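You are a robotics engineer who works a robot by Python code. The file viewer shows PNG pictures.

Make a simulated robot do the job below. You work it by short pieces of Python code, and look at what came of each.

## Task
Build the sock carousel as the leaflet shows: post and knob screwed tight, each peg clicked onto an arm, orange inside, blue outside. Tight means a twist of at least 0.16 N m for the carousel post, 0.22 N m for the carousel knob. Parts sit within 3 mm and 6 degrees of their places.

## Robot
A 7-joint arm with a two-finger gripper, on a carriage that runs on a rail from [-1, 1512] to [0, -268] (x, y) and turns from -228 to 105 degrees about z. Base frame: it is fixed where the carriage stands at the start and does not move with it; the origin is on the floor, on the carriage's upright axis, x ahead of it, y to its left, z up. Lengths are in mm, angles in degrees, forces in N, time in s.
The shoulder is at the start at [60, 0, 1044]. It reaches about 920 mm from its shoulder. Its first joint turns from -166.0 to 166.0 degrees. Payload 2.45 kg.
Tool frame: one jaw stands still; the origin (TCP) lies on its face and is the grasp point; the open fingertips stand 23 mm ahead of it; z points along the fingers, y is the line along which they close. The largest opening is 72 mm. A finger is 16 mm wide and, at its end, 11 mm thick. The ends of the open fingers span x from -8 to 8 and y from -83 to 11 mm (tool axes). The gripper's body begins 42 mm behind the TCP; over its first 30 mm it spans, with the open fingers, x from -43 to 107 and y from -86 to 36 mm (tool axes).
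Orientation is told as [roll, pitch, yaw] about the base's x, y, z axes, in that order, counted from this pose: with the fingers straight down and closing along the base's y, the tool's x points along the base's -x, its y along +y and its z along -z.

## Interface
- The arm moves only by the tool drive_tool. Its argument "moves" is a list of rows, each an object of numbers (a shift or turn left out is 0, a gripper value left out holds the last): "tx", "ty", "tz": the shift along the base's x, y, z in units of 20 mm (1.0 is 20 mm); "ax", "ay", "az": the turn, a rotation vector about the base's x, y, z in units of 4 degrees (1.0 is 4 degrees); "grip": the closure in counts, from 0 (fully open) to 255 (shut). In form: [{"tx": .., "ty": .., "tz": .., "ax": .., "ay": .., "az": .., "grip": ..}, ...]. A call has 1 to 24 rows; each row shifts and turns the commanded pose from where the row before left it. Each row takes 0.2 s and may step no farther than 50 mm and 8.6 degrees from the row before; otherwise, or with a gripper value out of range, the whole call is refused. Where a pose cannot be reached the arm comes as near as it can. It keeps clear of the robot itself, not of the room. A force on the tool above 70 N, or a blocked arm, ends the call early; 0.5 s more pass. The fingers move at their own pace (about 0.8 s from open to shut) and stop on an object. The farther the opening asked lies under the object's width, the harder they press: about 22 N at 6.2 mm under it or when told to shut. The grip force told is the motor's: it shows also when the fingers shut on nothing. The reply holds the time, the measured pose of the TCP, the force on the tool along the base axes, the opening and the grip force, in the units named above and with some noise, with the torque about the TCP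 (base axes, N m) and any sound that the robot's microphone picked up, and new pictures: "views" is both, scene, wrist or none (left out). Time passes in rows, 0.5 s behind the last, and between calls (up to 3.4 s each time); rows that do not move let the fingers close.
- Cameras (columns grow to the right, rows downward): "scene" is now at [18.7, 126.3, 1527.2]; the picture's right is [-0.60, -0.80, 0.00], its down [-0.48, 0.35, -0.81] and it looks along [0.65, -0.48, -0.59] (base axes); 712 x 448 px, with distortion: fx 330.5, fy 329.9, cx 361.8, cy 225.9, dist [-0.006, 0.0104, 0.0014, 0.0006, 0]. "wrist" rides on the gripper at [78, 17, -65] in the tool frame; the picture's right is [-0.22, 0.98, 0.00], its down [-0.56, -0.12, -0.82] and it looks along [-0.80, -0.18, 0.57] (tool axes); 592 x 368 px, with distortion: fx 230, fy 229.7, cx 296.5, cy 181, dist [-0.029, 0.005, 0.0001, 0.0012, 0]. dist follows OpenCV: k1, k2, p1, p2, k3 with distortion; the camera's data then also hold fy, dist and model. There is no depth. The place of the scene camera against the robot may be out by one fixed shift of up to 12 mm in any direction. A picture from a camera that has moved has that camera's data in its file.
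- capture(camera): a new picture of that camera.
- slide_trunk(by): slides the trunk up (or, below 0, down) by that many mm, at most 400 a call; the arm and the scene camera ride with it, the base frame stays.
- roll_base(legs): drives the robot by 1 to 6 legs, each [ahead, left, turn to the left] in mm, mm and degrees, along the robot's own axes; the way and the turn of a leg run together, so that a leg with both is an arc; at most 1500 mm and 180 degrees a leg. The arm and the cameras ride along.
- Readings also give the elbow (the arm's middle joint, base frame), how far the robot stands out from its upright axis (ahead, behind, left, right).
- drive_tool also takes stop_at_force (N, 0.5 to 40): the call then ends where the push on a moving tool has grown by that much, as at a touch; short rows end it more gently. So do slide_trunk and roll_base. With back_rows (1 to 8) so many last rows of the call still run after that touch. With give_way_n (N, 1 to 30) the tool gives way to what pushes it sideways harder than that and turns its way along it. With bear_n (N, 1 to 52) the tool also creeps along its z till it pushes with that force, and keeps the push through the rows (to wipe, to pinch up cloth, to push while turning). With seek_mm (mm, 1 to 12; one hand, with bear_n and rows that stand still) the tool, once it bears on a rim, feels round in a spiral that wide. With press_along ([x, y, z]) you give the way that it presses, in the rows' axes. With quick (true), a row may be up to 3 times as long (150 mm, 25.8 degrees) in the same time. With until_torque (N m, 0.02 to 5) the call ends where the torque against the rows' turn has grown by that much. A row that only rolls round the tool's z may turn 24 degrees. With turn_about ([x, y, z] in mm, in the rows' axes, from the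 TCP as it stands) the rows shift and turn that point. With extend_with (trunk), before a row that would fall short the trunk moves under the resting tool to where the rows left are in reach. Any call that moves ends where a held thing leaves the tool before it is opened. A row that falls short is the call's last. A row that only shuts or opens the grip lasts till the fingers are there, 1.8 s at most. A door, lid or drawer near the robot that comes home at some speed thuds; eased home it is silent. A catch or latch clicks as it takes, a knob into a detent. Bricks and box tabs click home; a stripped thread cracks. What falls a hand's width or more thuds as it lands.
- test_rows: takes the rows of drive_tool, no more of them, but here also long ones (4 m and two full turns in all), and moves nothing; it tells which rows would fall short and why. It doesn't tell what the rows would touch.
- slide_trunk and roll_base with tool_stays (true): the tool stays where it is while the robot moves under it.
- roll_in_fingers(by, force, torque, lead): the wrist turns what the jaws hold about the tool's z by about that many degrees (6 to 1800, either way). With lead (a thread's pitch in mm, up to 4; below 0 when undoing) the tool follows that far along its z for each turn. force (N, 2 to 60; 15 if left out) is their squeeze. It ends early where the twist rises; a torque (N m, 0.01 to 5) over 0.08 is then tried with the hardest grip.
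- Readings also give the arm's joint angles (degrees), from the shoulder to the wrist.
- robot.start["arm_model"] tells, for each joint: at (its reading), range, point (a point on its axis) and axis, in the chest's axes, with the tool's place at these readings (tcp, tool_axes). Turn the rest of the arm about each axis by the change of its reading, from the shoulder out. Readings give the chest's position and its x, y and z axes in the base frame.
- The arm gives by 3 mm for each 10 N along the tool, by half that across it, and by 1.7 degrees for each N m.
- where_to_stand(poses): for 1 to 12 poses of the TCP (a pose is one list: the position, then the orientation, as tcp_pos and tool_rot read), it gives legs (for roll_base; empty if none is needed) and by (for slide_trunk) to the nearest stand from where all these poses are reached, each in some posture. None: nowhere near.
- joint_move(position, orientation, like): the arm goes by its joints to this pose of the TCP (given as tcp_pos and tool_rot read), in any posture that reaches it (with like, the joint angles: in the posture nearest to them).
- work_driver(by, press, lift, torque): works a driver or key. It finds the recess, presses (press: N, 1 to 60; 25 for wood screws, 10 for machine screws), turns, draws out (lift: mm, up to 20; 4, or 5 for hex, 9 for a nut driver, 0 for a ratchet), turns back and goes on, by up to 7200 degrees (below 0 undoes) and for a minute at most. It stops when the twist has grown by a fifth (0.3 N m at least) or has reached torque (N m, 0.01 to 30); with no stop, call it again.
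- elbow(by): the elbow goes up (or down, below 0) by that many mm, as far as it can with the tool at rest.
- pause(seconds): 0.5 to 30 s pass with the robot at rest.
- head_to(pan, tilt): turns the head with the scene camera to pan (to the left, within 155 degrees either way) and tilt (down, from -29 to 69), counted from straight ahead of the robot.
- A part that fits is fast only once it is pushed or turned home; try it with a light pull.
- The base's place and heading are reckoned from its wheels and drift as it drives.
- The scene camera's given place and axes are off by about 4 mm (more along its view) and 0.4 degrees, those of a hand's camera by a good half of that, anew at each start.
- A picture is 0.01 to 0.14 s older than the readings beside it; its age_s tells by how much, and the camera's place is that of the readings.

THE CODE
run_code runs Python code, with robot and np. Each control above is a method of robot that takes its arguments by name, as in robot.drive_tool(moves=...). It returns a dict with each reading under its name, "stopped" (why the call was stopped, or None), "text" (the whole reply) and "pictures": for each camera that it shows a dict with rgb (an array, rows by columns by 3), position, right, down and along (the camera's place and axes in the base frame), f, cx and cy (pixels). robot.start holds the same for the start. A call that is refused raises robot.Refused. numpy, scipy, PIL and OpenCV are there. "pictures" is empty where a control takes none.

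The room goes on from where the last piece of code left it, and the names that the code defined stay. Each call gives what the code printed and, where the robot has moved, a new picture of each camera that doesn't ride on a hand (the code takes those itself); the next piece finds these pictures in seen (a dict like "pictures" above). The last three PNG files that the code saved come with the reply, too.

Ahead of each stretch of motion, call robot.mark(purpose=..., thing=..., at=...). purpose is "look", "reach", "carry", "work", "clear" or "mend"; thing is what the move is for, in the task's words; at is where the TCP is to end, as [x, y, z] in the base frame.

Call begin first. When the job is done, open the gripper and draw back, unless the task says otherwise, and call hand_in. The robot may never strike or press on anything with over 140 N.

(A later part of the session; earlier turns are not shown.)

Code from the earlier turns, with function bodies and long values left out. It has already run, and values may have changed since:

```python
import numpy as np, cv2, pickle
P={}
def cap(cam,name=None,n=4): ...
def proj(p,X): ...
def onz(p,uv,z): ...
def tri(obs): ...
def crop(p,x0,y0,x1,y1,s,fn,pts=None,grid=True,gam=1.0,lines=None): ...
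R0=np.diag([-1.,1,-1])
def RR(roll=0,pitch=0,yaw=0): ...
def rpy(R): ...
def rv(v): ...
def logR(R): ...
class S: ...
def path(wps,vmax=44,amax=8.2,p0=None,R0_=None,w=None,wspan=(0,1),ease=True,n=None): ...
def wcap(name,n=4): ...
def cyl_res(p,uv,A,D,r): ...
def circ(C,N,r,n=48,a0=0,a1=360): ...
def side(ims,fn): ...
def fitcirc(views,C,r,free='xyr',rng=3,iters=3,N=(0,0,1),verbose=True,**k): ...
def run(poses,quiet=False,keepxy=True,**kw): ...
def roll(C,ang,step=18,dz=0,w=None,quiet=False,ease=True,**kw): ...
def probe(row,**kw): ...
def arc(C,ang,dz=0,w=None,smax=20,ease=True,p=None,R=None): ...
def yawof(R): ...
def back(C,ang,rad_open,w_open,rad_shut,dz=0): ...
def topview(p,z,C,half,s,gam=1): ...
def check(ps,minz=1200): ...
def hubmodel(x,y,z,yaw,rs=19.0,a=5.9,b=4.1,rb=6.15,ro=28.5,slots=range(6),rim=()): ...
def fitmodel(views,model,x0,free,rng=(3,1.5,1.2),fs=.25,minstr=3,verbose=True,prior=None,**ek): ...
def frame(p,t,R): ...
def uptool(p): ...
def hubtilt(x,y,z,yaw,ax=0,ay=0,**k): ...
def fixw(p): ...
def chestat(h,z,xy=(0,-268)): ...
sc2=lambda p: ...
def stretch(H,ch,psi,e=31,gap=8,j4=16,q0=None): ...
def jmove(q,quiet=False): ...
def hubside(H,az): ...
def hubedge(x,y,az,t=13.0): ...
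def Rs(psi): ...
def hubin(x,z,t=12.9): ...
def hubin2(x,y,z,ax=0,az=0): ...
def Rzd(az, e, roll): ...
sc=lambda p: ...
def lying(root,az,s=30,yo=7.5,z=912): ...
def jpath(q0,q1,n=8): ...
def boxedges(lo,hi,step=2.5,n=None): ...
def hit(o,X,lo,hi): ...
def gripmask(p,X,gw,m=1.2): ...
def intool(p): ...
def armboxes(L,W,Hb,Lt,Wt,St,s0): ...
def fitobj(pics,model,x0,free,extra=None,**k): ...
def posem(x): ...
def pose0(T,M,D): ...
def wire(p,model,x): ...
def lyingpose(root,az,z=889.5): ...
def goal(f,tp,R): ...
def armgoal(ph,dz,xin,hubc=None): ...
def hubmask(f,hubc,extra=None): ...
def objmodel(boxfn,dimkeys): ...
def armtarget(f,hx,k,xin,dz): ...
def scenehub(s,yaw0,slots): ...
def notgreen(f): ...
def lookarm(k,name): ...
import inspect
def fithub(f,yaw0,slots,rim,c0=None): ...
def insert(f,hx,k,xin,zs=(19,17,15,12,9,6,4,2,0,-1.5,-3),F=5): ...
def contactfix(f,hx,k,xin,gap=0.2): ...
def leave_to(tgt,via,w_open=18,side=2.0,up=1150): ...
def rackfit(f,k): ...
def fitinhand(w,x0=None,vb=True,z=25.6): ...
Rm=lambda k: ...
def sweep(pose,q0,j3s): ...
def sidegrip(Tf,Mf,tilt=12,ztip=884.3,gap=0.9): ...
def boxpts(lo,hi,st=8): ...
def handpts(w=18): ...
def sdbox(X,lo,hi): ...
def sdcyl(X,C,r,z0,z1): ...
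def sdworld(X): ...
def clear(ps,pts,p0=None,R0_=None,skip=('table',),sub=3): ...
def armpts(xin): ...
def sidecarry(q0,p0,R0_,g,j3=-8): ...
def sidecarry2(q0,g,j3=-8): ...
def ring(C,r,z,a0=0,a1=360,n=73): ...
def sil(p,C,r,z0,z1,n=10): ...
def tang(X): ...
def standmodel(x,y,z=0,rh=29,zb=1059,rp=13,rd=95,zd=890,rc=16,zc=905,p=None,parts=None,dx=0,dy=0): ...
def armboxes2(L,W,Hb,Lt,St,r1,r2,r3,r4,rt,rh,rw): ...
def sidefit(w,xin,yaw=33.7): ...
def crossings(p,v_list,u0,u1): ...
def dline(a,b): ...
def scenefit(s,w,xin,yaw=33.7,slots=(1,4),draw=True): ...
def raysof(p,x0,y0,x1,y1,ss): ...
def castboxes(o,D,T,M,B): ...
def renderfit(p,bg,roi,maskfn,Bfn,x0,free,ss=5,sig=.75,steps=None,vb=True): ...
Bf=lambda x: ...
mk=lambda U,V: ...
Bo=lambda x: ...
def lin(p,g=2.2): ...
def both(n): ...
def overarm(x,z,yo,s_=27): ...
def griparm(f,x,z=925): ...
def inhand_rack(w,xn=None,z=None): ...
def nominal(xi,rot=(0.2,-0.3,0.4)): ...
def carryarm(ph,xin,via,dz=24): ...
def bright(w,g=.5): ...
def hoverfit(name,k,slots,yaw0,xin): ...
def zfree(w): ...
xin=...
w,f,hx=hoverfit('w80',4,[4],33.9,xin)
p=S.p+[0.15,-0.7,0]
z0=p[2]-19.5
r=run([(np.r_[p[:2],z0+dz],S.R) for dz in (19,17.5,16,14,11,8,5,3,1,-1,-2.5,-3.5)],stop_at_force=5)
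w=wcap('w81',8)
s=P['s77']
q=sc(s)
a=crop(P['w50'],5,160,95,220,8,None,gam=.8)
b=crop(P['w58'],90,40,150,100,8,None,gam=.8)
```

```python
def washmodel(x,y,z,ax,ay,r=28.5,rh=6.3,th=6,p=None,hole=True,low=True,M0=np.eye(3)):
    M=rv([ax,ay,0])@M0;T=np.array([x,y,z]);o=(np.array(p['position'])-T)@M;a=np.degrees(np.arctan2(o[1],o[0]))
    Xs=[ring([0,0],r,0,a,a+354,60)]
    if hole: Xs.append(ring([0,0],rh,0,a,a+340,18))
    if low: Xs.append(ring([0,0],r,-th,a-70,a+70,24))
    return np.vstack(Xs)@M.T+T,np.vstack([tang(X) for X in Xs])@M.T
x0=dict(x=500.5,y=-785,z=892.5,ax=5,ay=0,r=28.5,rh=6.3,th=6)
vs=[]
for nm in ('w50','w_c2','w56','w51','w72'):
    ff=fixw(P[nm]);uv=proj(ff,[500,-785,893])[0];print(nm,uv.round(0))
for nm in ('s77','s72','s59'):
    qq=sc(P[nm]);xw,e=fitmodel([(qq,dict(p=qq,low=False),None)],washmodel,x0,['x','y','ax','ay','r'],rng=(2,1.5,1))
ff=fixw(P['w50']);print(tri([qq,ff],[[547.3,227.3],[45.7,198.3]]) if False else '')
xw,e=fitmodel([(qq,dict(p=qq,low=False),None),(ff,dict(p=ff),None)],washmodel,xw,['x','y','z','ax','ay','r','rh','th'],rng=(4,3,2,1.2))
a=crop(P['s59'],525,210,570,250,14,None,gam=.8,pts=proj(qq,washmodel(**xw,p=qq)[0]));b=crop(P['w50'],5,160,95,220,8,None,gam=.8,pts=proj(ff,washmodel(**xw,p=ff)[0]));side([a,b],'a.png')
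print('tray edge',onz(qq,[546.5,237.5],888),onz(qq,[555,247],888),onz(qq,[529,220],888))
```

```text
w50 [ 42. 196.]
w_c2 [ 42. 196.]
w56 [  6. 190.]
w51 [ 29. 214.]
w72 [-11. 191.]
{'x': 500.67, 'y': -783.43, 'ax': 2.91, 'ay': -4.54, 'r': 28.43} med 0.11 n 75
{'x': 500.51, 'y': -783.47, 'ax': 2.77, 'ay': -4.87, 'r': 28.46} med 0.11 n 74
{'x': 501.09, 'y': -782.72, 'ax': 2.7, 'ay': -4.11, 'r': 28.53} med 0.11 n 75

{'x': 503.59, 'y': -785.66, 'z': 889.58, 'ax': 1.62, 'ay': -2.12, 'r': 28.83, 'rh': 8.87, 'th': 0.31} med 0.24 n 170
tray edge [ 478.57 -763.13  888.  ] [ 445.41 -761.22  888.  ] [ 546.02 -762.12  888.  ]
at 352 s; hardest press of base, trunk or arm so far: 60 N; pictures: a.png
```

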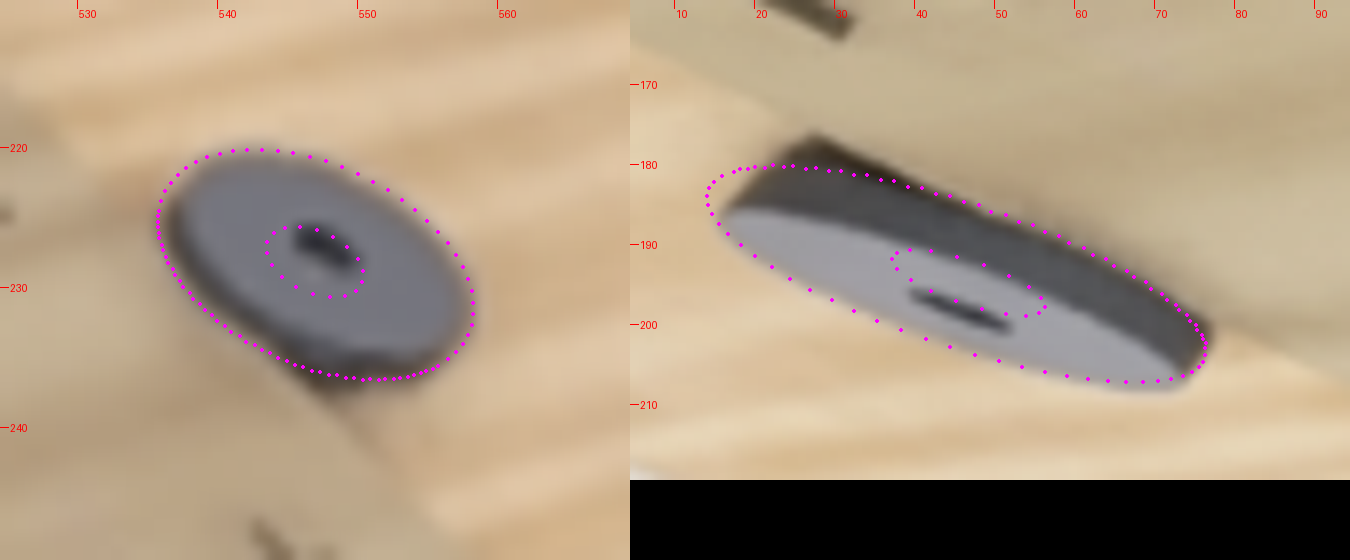

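```python
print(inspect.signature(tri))
for z in (889,891,893): print(onz(qq,[547.3,227.3],z).round(1),onz(ff,[45.7,198.3],z).round(1))
c=onz(ff,[45.7,198.3],891.5);x0=dict(x=c[0],y=c[1],z=891.5,ax=6,ay=0,r=28.5,rh=6.3,th=6)
xw,e=fitmodel([(ff,dict(p=ff),None)],washmodel,x0,['x','y','ax','ay','r','th'],rng=(2,1.5,1.2))
c=onz(qq,[547.3,227.3],891.5);xs_=dict(xw);xs_.update(x=c[0],y=c[1])
a=crop(P['s59'],525,210,570,250,14,None,gam=.8,pts=proj(qq,washmodel(**xs_,p=qq)[0]));b=crop(P['w50'],5,160,95,220,8,None,gam=.8,pts=proj(ff,washmodel(**xw,p=ff)[0]));side([a,b],'a.png')
```

```text
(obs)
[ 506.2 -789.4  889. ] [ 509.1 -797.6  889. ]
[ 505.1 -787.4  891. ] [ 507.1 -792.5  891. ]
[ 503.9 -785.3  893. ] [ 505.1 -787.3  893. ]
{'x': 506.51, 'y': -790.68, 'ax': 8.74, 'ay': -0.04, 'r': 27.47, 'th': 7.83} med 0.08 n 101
at 352 s; hardest press of base, trunk or arm so far: 60 N; pictures: a.png
```

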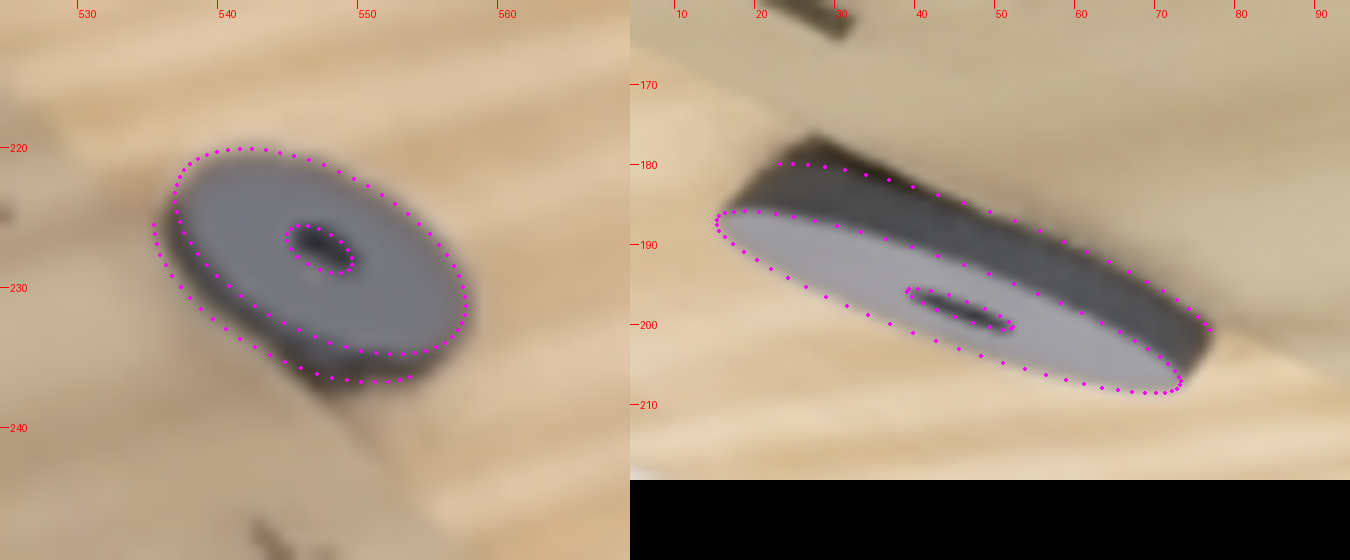

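```python
ARMS=[33.9+60*k for k in range(6)]
def washgrip(xw,h=0,gap=1.2,zt=17.5):
    M=rv([xw['ax'],xw['ay'],0]);R=M@RR(0,0,-88);c=np.array([xw['x'],xw['y'],xw['z']])
    return c+R[:,1]*(xw['r']+gap)-R[:,2]*(zt-4+h),R
xw0=dict(x=504,y=-785.5,z=893.5,ax=8,ay=0,r=27,rh=6.3,th=7.5)
tgt=washgrip(xw0,32,gap=3)
p0,Rb=S.p.copy(),S.R.copy();p1=p0+Rb[:,1]*2
ps0=[(p0,Rb,17),(p1+[0,0,5],Rb)]
Rm=lambda k:rv(logR(tgt[1]@Rb.T)*k)@Rb
ps=ps0+path([(np.r_[p1[:2],1148],Rb),((540,-270,1160),Rm(.2)),((532,-620,1050),Rm(.8)),(tgt[0]+[0,3,35],tgt[1]),tgt],p0=ps0[-1][0],R0_=Rb,w=68,wspan=(.25,.8))
ok=check(ps);c1=clear(ps[4:],handpts(40),*ps[3][:2]);print(tgt[0],check(ps+path([washgrip(xw0)],p0=tgt[0],R0_=tgt[1])))
if ok and c1>5:
    robot.mark(purpose='clear',thing='carousel arm',at=[float(v) for v in ps[3][0]])
    r=run(ps[:1],quiet=True)
    robot.mark(purpose='reach',thing='carousel washer',at=[float(v) for v in washgrip(xw0)[0]])
    r=run(ps[1:]);w=wcap('w82',8);f=fixw(w)
    xw,e=fitmodel([(f,dict(p=f),lambda uv,X:gripmask(f,X,f['gw']))],washmodel,xw0,['x','y'],rng=(7,4,2))
    crop(w,130,20,380,220,5,'a.png',pts=proj(f,washmodel(**xw,p=f)[0]),gam=.8);s=cap('scene','s82',8);crop(s,170,170,370,330,5,'b.png')
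```

```text
rows 21 end q [ 26.  72.  23.  42. -44.  89.  22.] | margins [138.  46. 111.  40. 120.  73.  68.] | min|j6| 67.0 | elbow z 1197.0 | err 0.0
clear {'arm213': (43.8, 0), 'arm273': (32.9, 0)}
rows 22 end q [ 26.  73.  24.  44. -43.  84.  24.] | margins [138.  45. 111.  40. 120.  73.  68.] | min|j6| 67.0 | elbow z 1186.0 | err 0.0
[ 533.98 -790.8   938.7 ] False
at 352 s; hardest press of base, trunk or arm so far: 60 N; pictures: none, as the robot has not moved
```

```python
if check(ps,1150):
    robot.mark(purpose='clear',thing='carousel arm',at=[float(v) for v in ps[3][0]])
    r=run(ps[:1],quiet=True)
    robot.mark(purpose='reach',thing='carousel washer',at=[float(v) for v in washgrip(xw0)[0]])
    r=run(ps[1:]);w=wcap('w82',8);f=fixw(w)
    xw,e=fitmodel([(f,dict(p=f),lambda uv,X:gripmask(f,X,f['gw']))],washmodel,xw0,['x','y'],rng=(7,4,2))
    crop(w,130,20,380,220,5,'a.png',pts=proj(f,washmodel(**xw,p=f)[0]),gam=.8);s=cap('scene','s82',8);crop(s,170,170,370,330,5,'b.png')
```

```text
rows 21 end q [ 26.  72.  23.  42. -44.  89.  22.] | margins [138.  46. 111.  40. 120.  73.  68.] | min|j6| 67.0 | elbow z 1197.0 | err 0.0
clock 357.5 | tcp_po [532.6, -791.6, 937.9] | tool_r [0.4, 8.0, -87.8] | force [-0.1, 0.6, 0.4] | torque [0.01, 0.02, 0.0] | grip_w 68.4 | grip_f 0.1 | joint  [25.5, 71.6, 21.9, 41.6, -41.9, 89.0, 20.8]
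   > joints allow a turn about the tool's z of: [180.0, -200.0]
   > hardest press of base, trunk or arm so far: 60 N
   > stops so far: 1
   err [-1.38 -0.8  -0.8 ] [ 0.01 -0.12  0.16]
{'x': 503.99, 'y': -788.99} med 0.55 n 97
at 358 s; hardest press of base, trunk or arm so far: 60 N; pictures: scene, a.png, b.png
```

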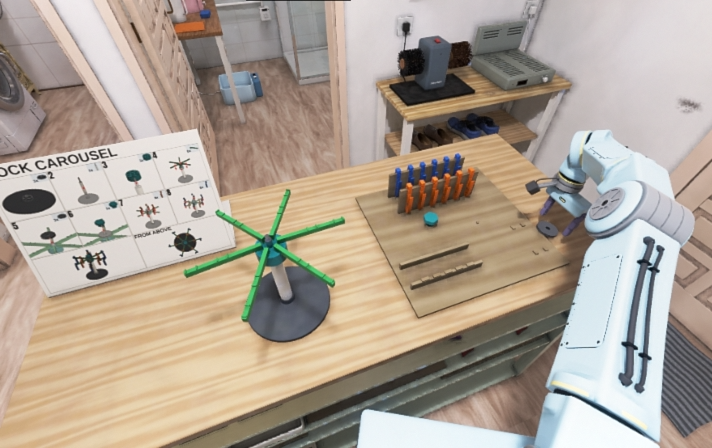

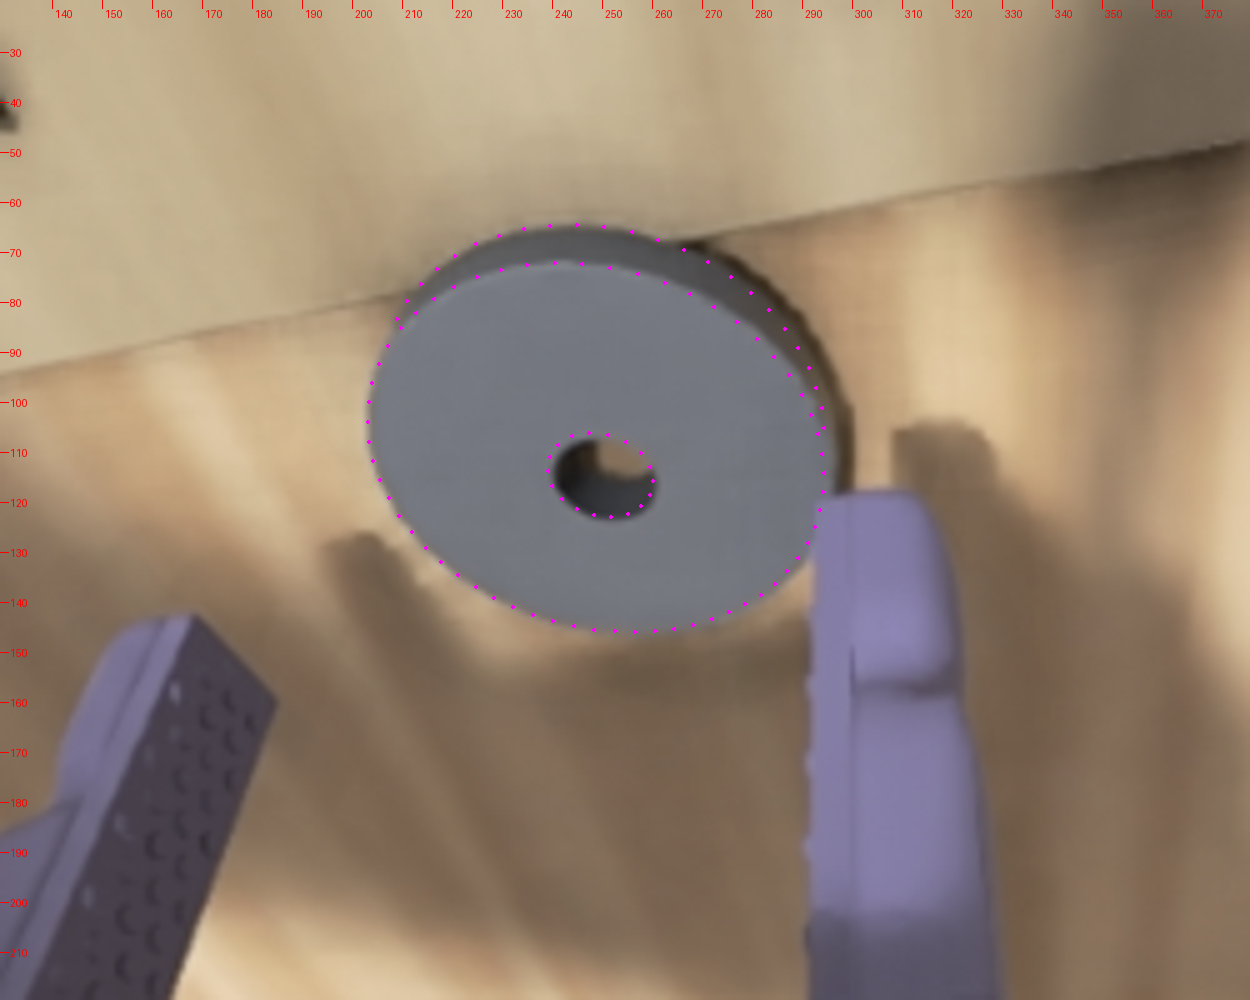

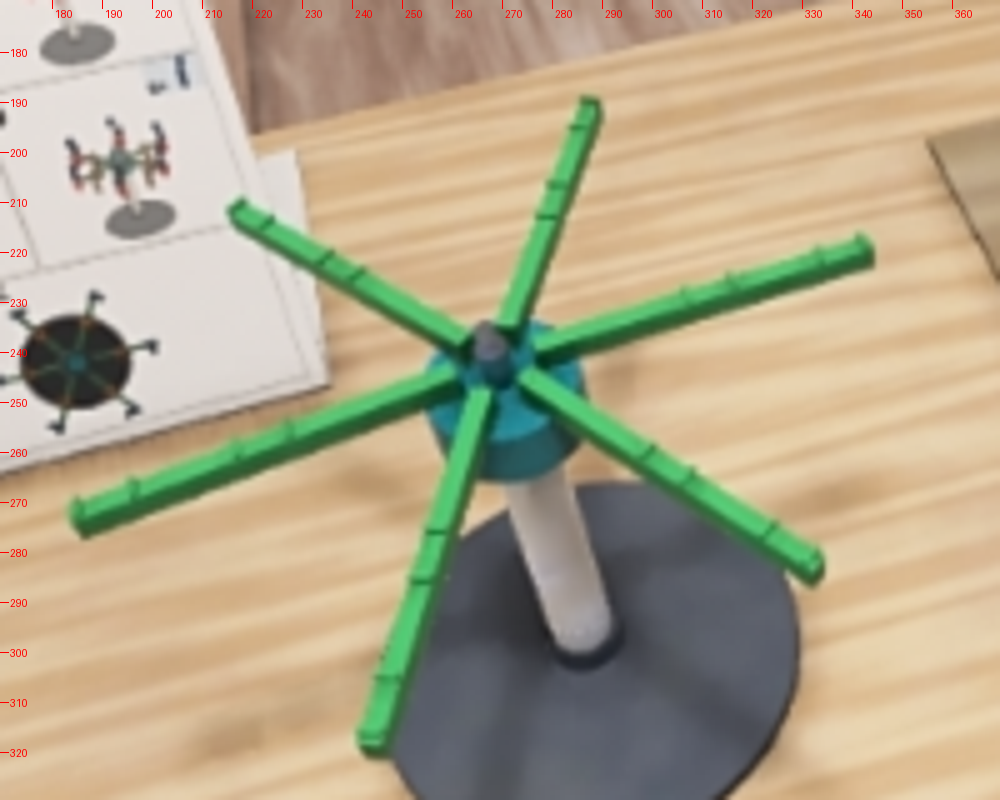

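```python
gm=lambda f:(lambda uv,X:gripmask(f,X,f['gw']))
x1=dict(xw);x1.update(x=504.6,r=27.6)
xw,e=fitmodel([(f,dict(p=f,low=False),gm(f))],washmodel,x1,['x','y','ax','ay','r','rh'],rng=(2,1.5,1.2))
xw,e=fitmodel([(f,dict(p=f),gm(f))],washmodel,xw,['th'],rng=(1.5,1.2))
xj,e=fitmodel([(f,dict(p=f,low=False),gm(f)),(ff,dict(p=ff,low=False),None)],washmodel,xw,['x','y','z','ax','ay','r','rh'],rng=(3,2,1.2))
crop(w,180,50,320,160,8,'a.png',pts=proj(f,washmodel(**xw,p=f)[0]),gam=.8)
for h in (0,): g=goal(f,*washgrip(xw));print(g[0],rpy(g[1]))
```

```text
{'x': 504.53, 'y': -789.4, 'ax': 9.02, 'ay': -0.28, 'r': 27.74, 'rh': 6.12} med 0.09 n 72
{'th': 6.92} med 0.08 n 96
{'x': 504.03, 'y': -790.21, 'z': 891.98, 'ax': 9.15, 'ay': -0.19, 'r': 28.1, 'rh': 6.21} med 0.15 n 142
[ 535.28 -788.63  906.58] [  0.49   8.86 -87.98]
at 358 s; hardest press of base, trunk or arm so far: 60 N; pictures: a.png
```

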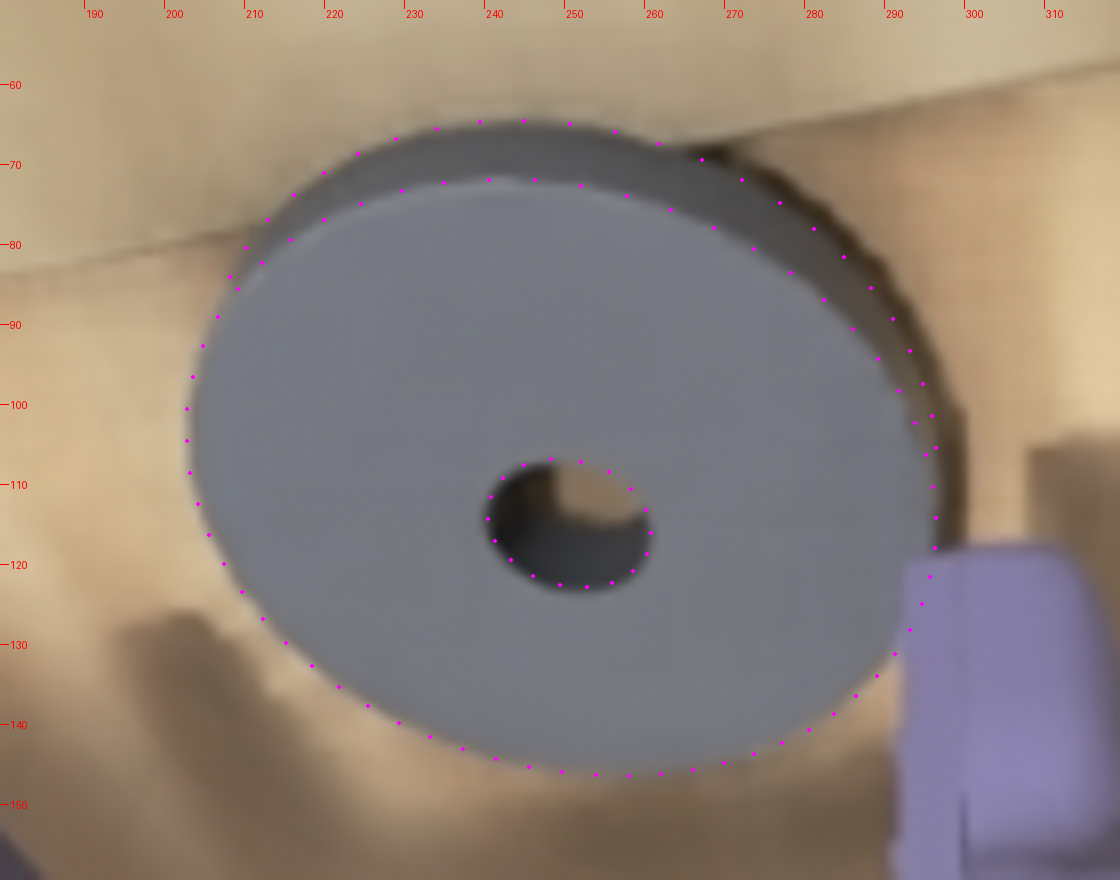

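```python
xw.update(xj);xw['th']=7
ps=[goal(f,*washgrip(xw,h,gap=1.3)) for h in (22,12,6,3,1,-1,-2.5)]
ps[0]=ps[0]+(63,)
r=run(ps,stop_at_force=4);print(S.p-goal(f,*washgrip(xw,0,gap=1.3))[0])
w=wcap('w83',8);f=fixw(w)
xv,e=fitmodel([(f,dict(p=f),gm(f))],washmodel,xw,['x','y'],rng=(4,2,1.2));xv,e=fitmodel([(f,dict(p=f),gm(f))],washmodel,xv,['x','y','z','ax','ay'],rng=(1.5,1.2))
print(f['R'].T@(np.array([xv['x'],xv['y'],xv['z']])-f['t']));crop(w,130,60,340,220,6,'a.png',pts=proj(f,washmodel(**xv,p=f)[0]),gam=.8)
```

```text
clock 360.2 | tcp_po [535.4, -788.6, 904.1] | tool_r [0.0, 8.9, -87.9] | force [0.4, -0.8, 0.9] | torque [-0.01, 0.04, 0.0] | grip_w 63.3 | grip_f 0.2 | joint  [24.9, 75.1, 21.5, 39.8, -41.1, 87.8, 20.9]
   > joints allow a turn about the tool's z of: [170.0, -200.0]
   > hardest press of base, trunk or arm so far: 60 N
   > stops so far: 1
   > stopped in row 7: the force on the tool changed by as much as was asked; the commanded pose now lies on the row's line, as far along as the tool got
   err [0.13 0.69 0.11] [-0.1   0.4   0.15]
[-1.28 -1.34 33.69]
{'x': 504.58, 'y': -788.98} med 0.14 n 90
{'x': 504.36, 'y': -789.19, 'z': 891.59, 'ax': 8.95, 'ay': -0.07} med 0.1 n 90
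[ -0.75 -30.28  12.53]
at 360 s; hardest press of base, trunk or arm so far: 60 N; pictures: scene, a.png
```

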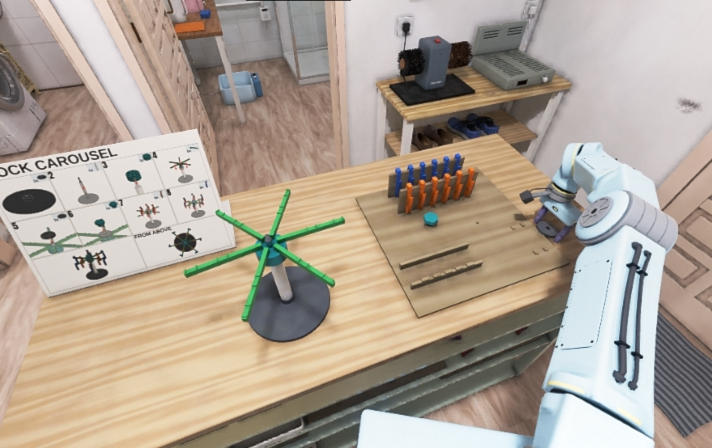

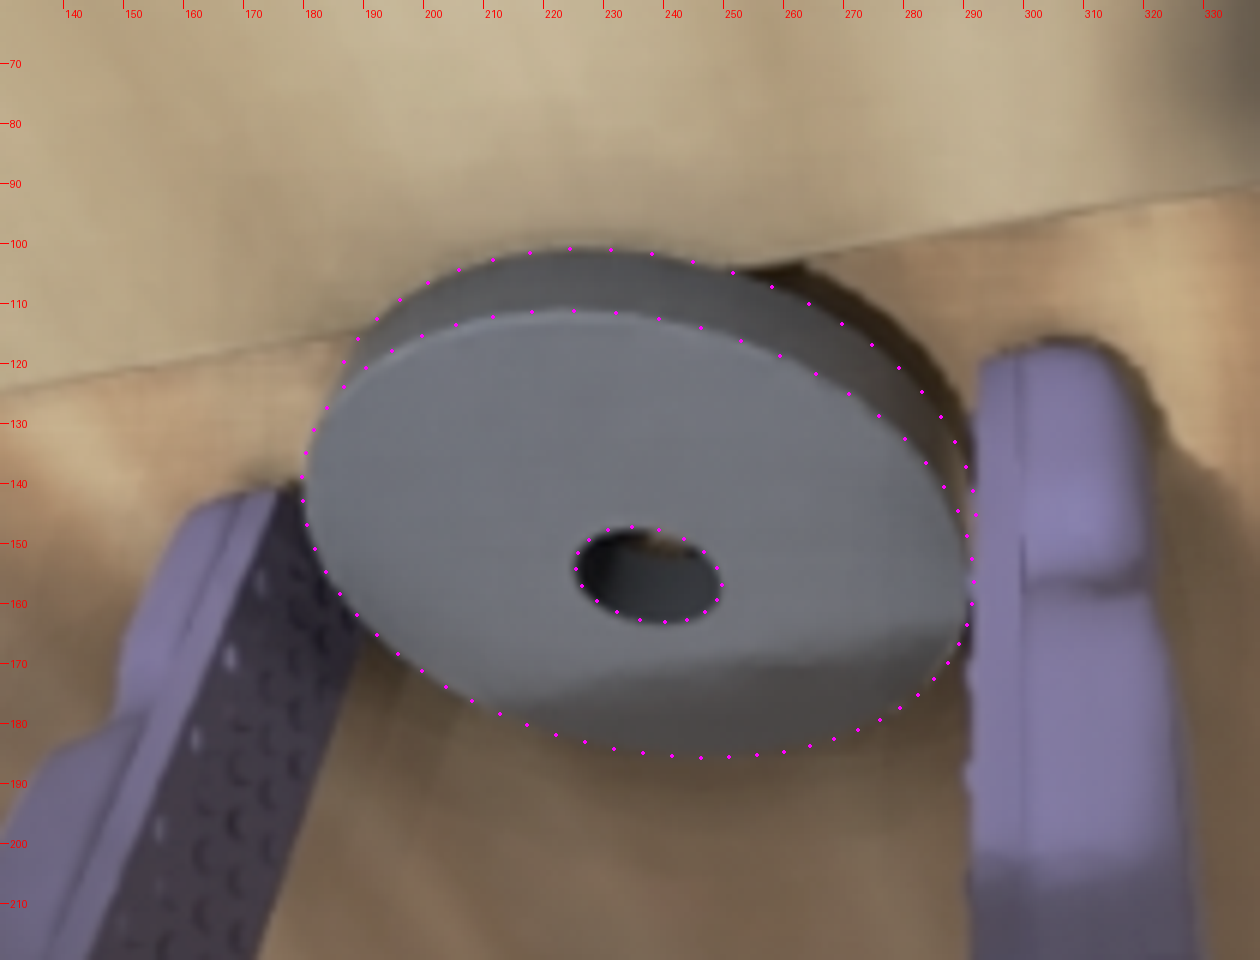

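```python
r=run([(S.p-S.R[:,2]*.6-S.R[:,1]*1.2-S.R[:,0]*.5,S.R,0)])
if 52<r['grip_width']<58:
    robot.mark(purpose='carry',thing='carousel washer',at=[565,-86,1118])
    r=run([(S.p+[0,0,8],S.R),(S.p+[0,3,26],S.R)])
    w=wcap('w84',8);fi=intool(w);fi['gw']=w['gw']
    xi0=dict(x=-.3,y=-27.8,z=13,ax=0,ay=0,r=28.1,rh=6.21,th=7,M0=R0)
    xi,e=fitmodel([(fi,dict(p=fi),gm(fi))],washmodel,xi0,['x','y'],rng=(4,2));xi,e=fitmodel([(fi,dict(p=fi),gm(fi))],washmodel,xi,['x','y','z','ax','ay'],rng=(1.5,1.2))
    crop(w,130,60,340,220,6,'a.png',pts=proj(fi,washmodel(**xi,p=fi)[0]),gam=.8)
```

```text
clock 361.3 | tcp_po [533.2, -790.6, 905.3] | tool_r [0.4, 8.8, -88.0] | force [0.5, -0.3, 1.3] | torque [-0.04, 0.03, -0.01] | grip_w 54.2 | grip_f 21.8 | joint  [25.3, 74.8, 21.7, 40.6, -40.8, 86.9, 21.3]
   > joints allow a turn about the tool's z of: [170.0, -200.0]
   > hardest press of base, trunk or arm so far: 60 N
   > stops so far: 1
   err [-0.88 -0.68  0.81] [-0.19  0.   -0.01]
clock 362.3 | tcp_po [532.5, -786.7, 930.2] | tool_r [0.4, 8.8, -88.0] | force [-0.6, -0.1, -0.6] | torque [-0.04, 0.0, 0.02] | grip_w 54.2 | grip_f 22.0 | joint  [25.4, 71.7, 21.5, 42.8, -40.5, 88.0, 21.2]
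   > joints allow a turn about the tool's z of: [180.0, -200.0]
   > hardest press of base, trunk or arm so far: 60 N
   > stops so far: 1
   err [-1.58  0.22 -0.29] [-0.19  0.   -0.01]
{'x': -0.33, 'y': -27.43} med 0.18 n 78
{'x': -0.28, 'y': -27.39, 'z': 12.94, 'ax': 0.01, 'ay': 0.19} med 0.13 n 78
at 362 s; hardest press of base, trunk or arm so far: 60 N; pictures: scene, a.png
```

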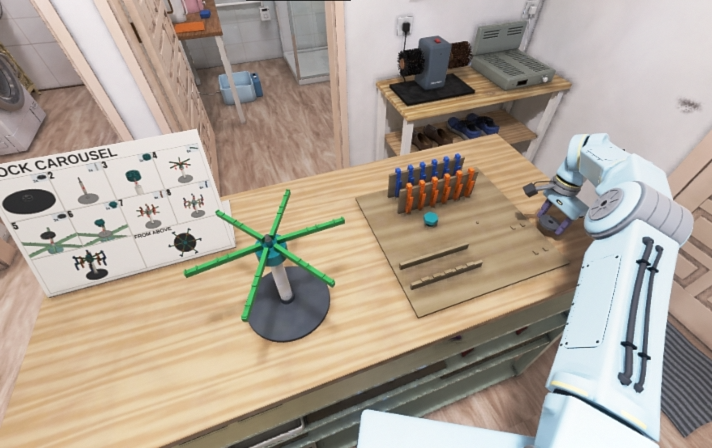

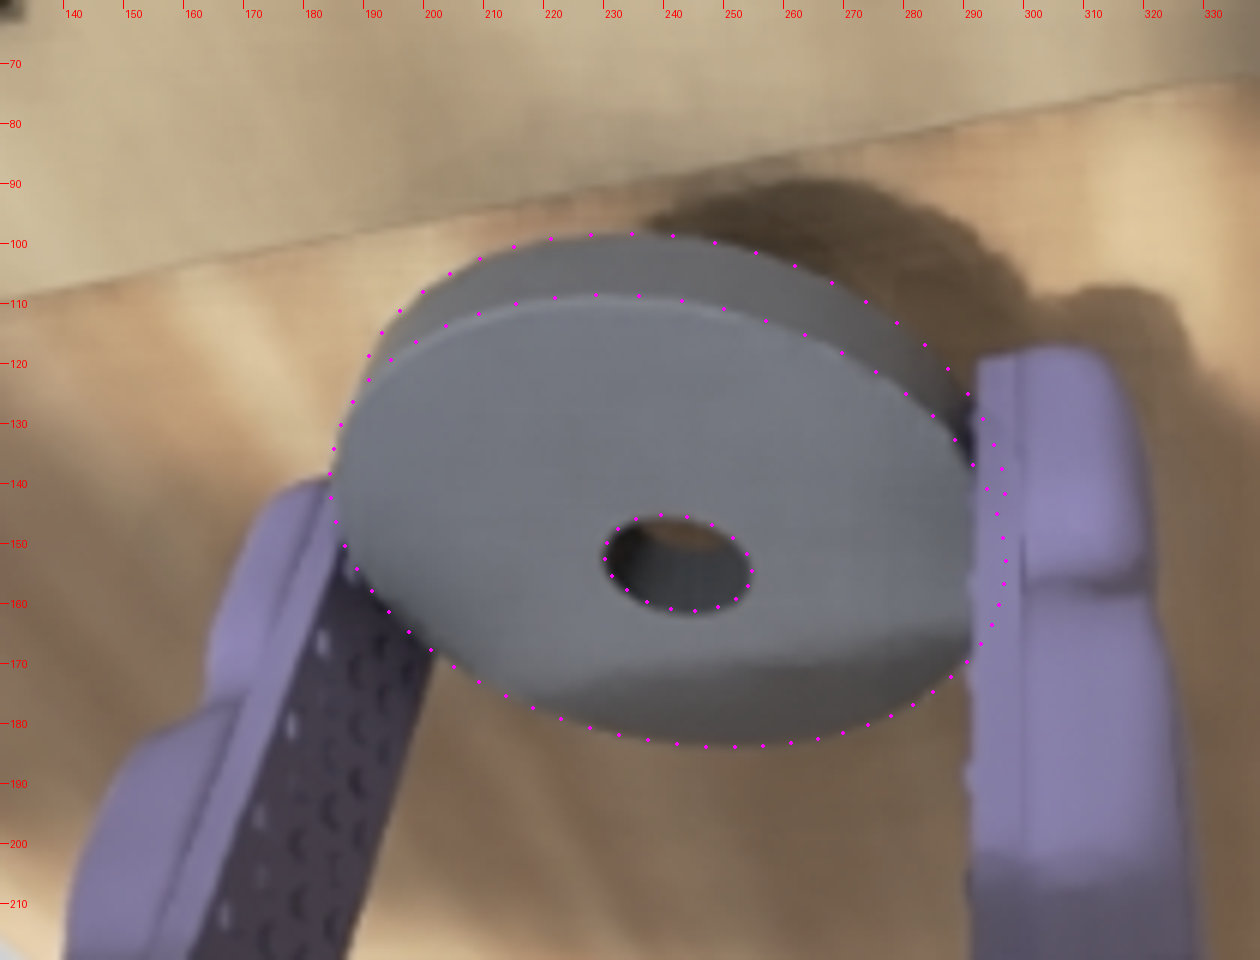

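```python
cw=np.array([xi['x'],xi['y'],xi['z']+7])
Rw=RR(0,0,-86.1)
def overpost(c,zb,R=Rw,cin=None): return (np.r_[c,zb]-R@(cw if cin is None else cin),R)
g=overpost([536.6,-88.4],1124)
Rm=lambda k:rv(logR(Rw@S.R.T)*k)@S.R
ps=path([((535,-720,960),Rm(.3)),((542,-480,1010),Rm(.9)),((552,-320,1130),Rw),((560,-180,1160),Rw),(g[0]+[0,0,10],Rw),g],vmax=32)
wp=np.vstack([ring([0,0],28,0),ring([0,0],28,7),ring([0,0],14,7)])+[cw[0],cw[1],cw[2]-7]
ok=check(ps,1150);c1=clear(ps,handpts(55));c2=clear(ps,wp);print(g[0])
if ok and c1>5 and c2>5:
    r=run(ps)
    w=wcap('w85',8);f=fixw(w);s=cap('scene','s85',8)
    crop(w,130,0,380,220,5,'a.png',gam=.8);crop(s,220,190,320,290,10,'b.png',gam=.8)
```

```text
rows 26 end q [-32.  34.  30.  84. -40.  78. 100.] | margins [132.  49. 117.  45. 124.  80.  72.] | min|j6| 53.0 | elbow z 1217.0 | err 0.0
clear {'hub': (34.9, 25), 'spindle': (21.9, 25), 'arm33': (21.6, 25), 'arm93': (32.0, 25), 'arm153': (21.6, 25), 'arm213': (21.6, 25), 'arm273': (29.9, 19), 'arm333': (21.7, 25)}
clear {'hub': (38.0, 25), 'spindle': (11.1, 25), 'arm33': (24.5, 25), 'arm93': (24.5, 25), 'arm153': (24.5, 25), 'arm213': (24.5, 25), 'arm273': (24.5, 25), 'arm333': (24.5, 25)}
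[ 563.91  -86.26 1143.94]
clock 368.3 | tcp_po [563.3, -87.1, 1143.9] | tool_r [-0.2, 0.2, -86.0] | force [-0.3, -0.1, -0.1] | torque [0.02, -0.01, 0.0] | grip_w 54.2 | grip_f 22.2 | joint  [-32.1, 33.9, 29.7, 84.5, -39.6, 78.4, 99.8]
   > joints allow a turn about the tool's z of: [190.0, -280.0]
   > hardest press of base, trunk or arm so far: 60 N
   > stops so far: 1
   err [-0.61 -0.84 -0.04] [0.19 0.21 0.1 ]
at 368 s; hardest press of base, trunk or arm so far: 60 N; pictures: scene, a.png, b.png
```

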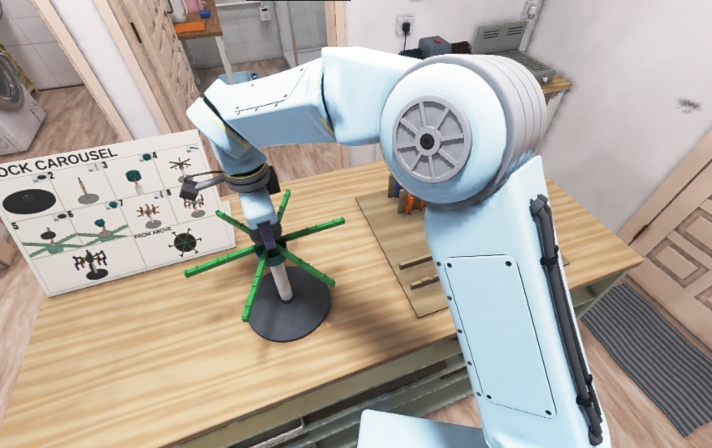

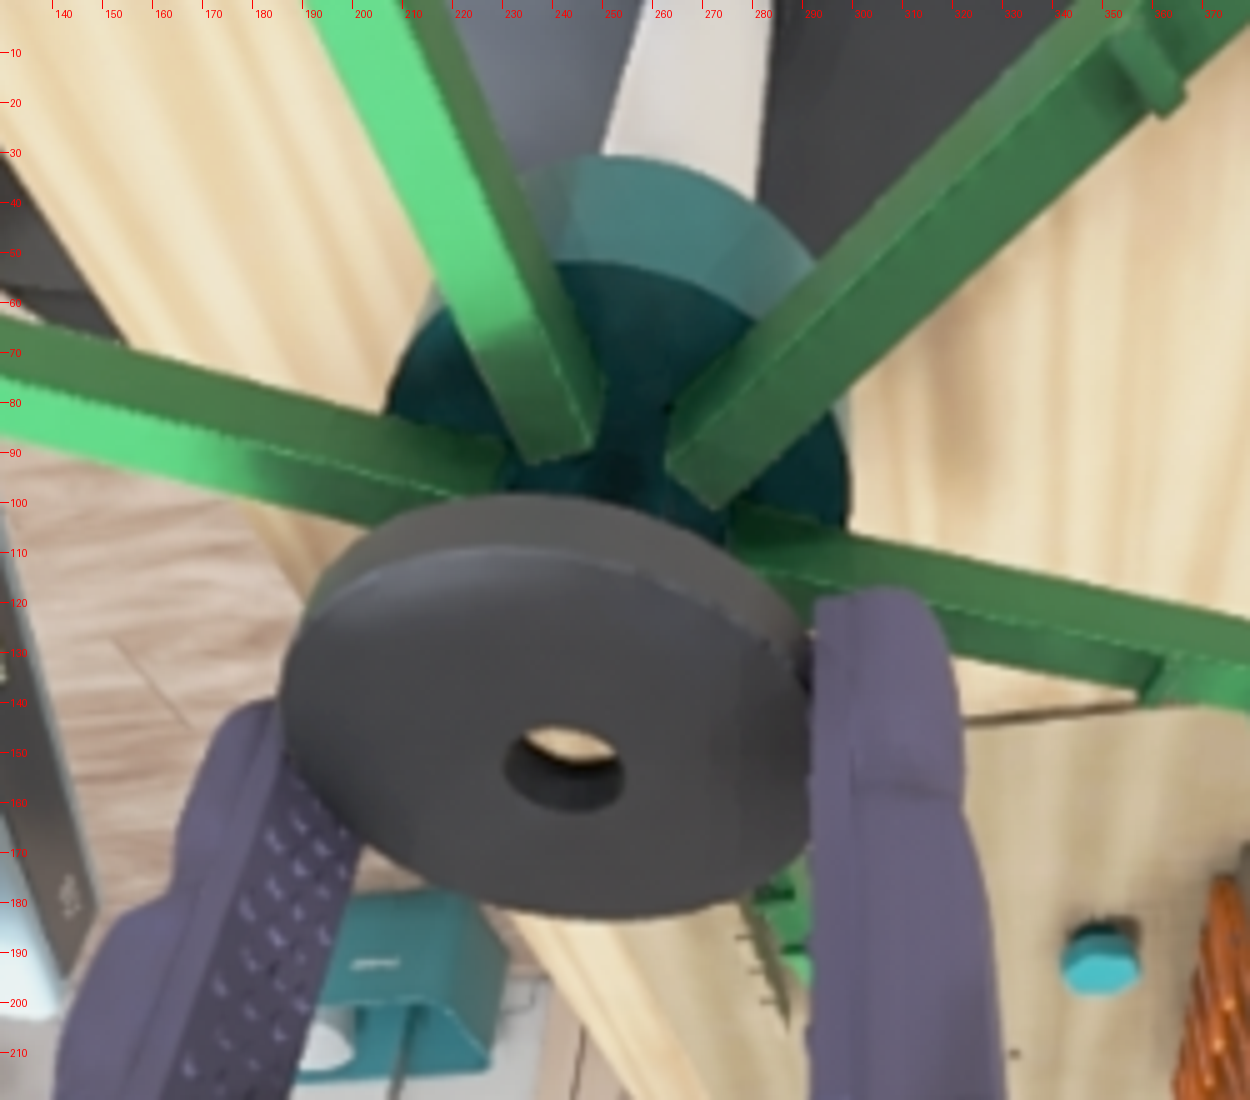

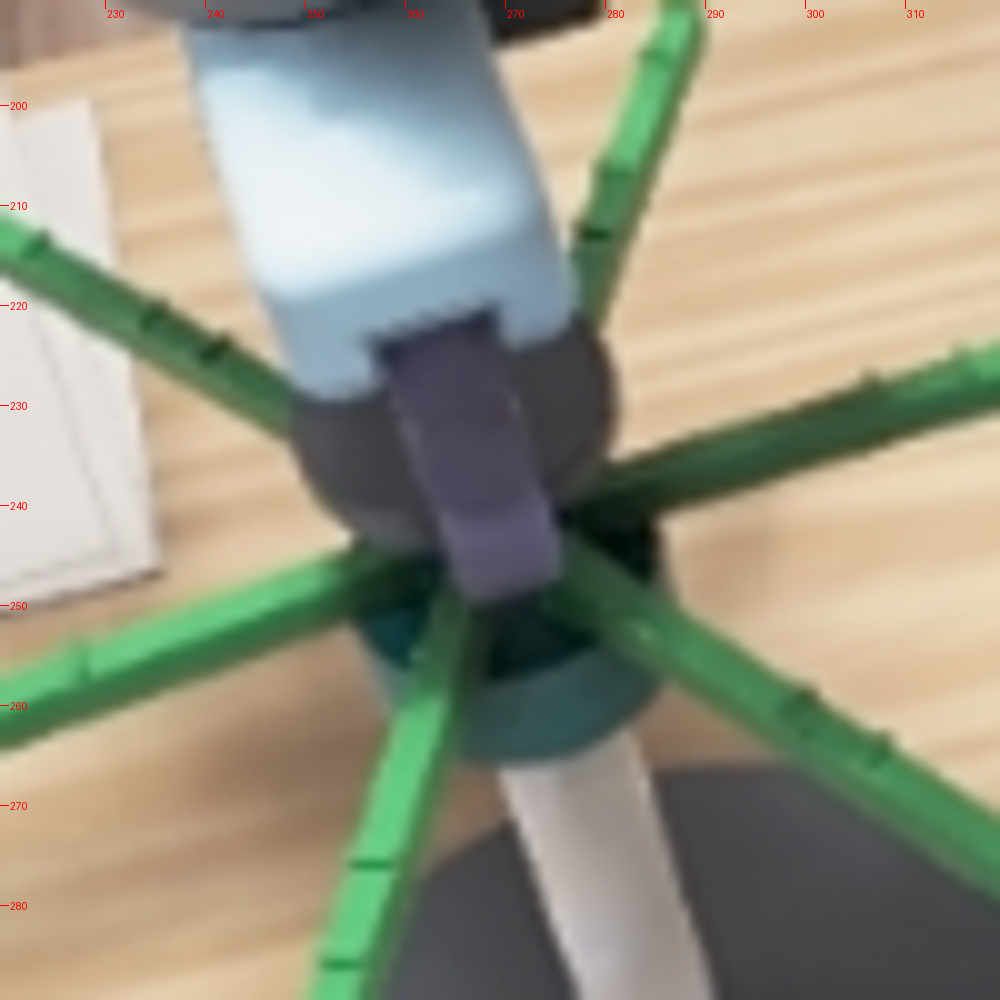

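```python
def hubaxis(x,y,z,p=None):
    C=np.array([x,y]);Xs=[ring(C,29,z,0,357,120),ring(C,28.8,z-26,0,357,120)]+sil(p,C,13,z-130,z-40,25)
    return np.vstack(Xs),np.vstack([tang(X) for X in Xs])
def hubaxis_fit(f,x0=None,occ=None,draw=None):
    o=np.array(f['position']);x0=x0 or dict(x=536.6,y=-88.4,z=1085.4)
    def mk(h):
        c=np.array([h['x'],h['y']])
        def m(uv,X):
            ok=gripmask(f,X,f['gw'])
            for a in ARMS:
                Ma=rv([0,0,a]);Ta=np.r_[c,h['z']];ok&=~hit((o-Ta)@Ma,(X-Ta)@Ma,[12,-6,-4],[150,6,14])
            for zc,rc in [(h['z'],28.2),(h['z']-13,28.2),(h['z']-25.8,29.5)]+(occ or []):
                cc=c if np.isscalar(zc) else zc[:2];zz=zc if np.isscalar(zc) else zc[2]
                t=(zz-o[2])/(X[:,2]-o[2]);Q=o+t[:,None]*(X-o);ok&=~((t<.99)&(np.linalg.norm(Q[:,:2]-cc,axis=1)<rc))
            return ok
        return m
    h,e=fitmodel([(f,dict(p=f),mk(x0))],hubaxis,x0,['x','y'],rng=(5,3,2),verbose=False)
    h,e=fitmodel([(f,dict(p=f),mk(h))],hubaxis,h,['x','y','z'],rng=(1.5,1.2),prior={'z':(1085.4,1.5)})
    if draw:
        X=hubaxis(**h,p=f)[0];uv=proj(f,X);crop(f,*draw,'a.png',pts=uv[mk(h)(uv,X)],gam=.7)
    return h
wc=f['t']+f['R']@cw
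h=hubaxis_fit(f,occ=[(wc,30),(wc+[0,0,7],30)],draw=(170,0,330,170,7));print('washer',wc,'off',np.array([h['x'],h['y']])-wc[:2])
```

```text
{'x': 537.53, 'y': -89.07, 'z': 1086.18} med 0.14 n 75
washer [ 536.62  -90.29 1123.1 ] off [0.91 1.22]
at 368 s; hardest press of base, trunk or arm so far: 60 N; pictures: a.png
```

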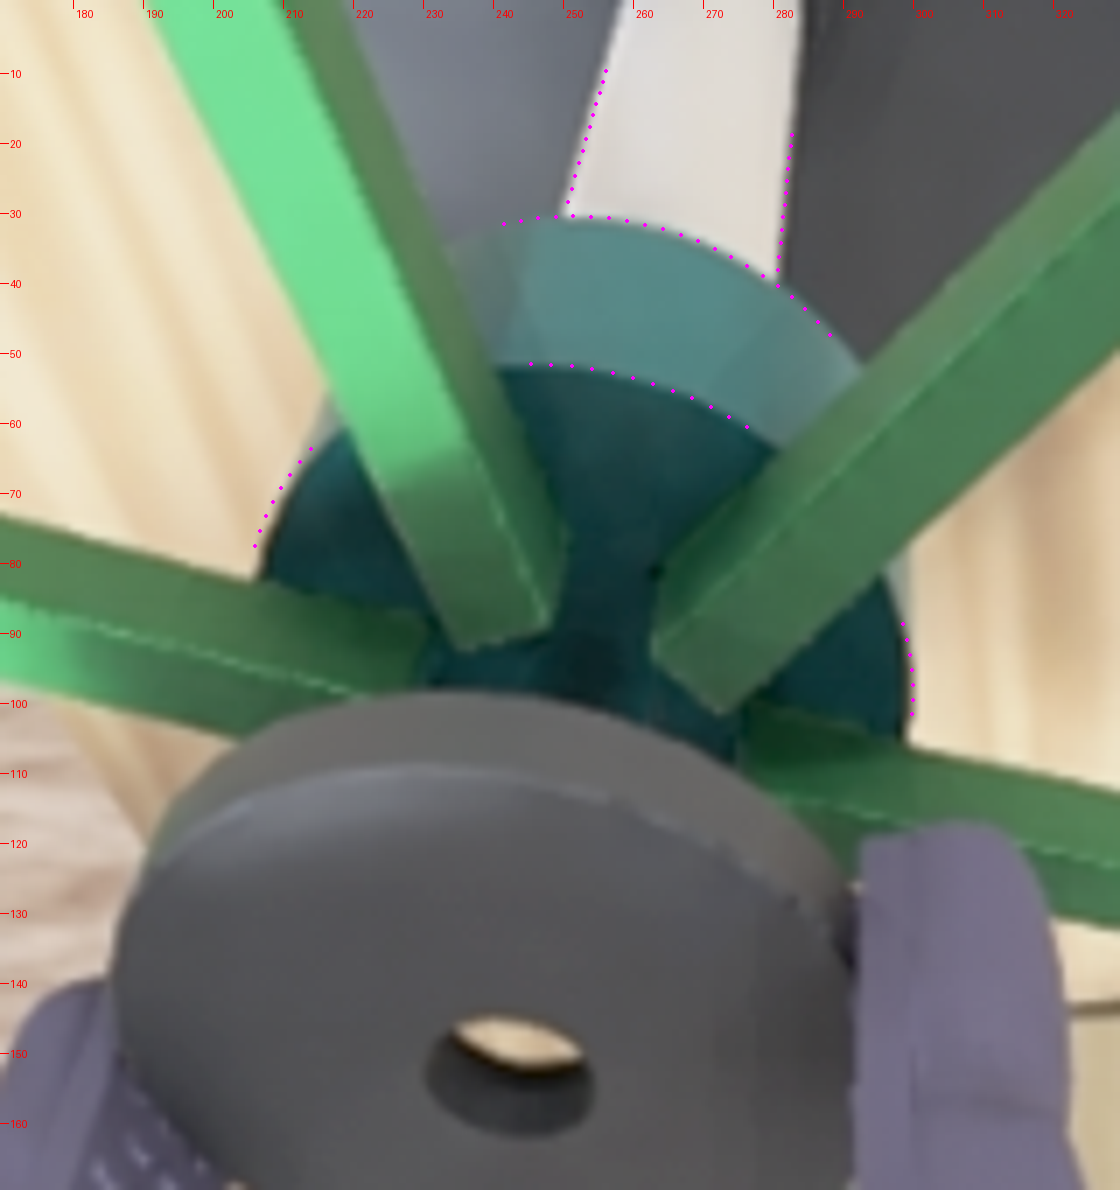

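```python
p=S.p+[0.85,1.1,0];z0=p[2]-(wc[2]-(h['z']+12))
r=run([(np.r_[p[:2],z0+dz],S.R) for dz in (21,17,13,10,8,6,4,2,0,-1.5,-3)],stop_at_force=4.5);print(S.p[2]-z0)
w=wcap('w86',8);f=fixw(w);crop(w,190,100,300,200,10,'a.png',gam=.6)
```

```text
clock 371.3 | tcp_po [564.7, -85.5, 1118.6] | tool_r [-0.1, -0.1, -86.0] | force [-0.2, 0.3, 1.3] | torque [0.03, 0.03, 0.0] | grip_w 54.2 | grip_f 22.2 | joint  [-32.5, 35.3, 29.1, 86.5, -39.0, 74.3, 101.9]
   > joints allow a turn about the tool's z of: [190.0, -290.0]
   > hardest press of base, trunk or arm so far: 60 N
   > stops so far: 1
   > stopped in row 11: the force on the tool changed by as much as was asked; the commanded pose now lies on the row's line, as far along as the tool got
   err [-0.06 -0.34  0.  ] [-0.11  0.09  0.1 ]
-0.424042469404867
at 371 s; hardest press of base, trunk or arm so far: 60 N; pictures: scene, a.png
```

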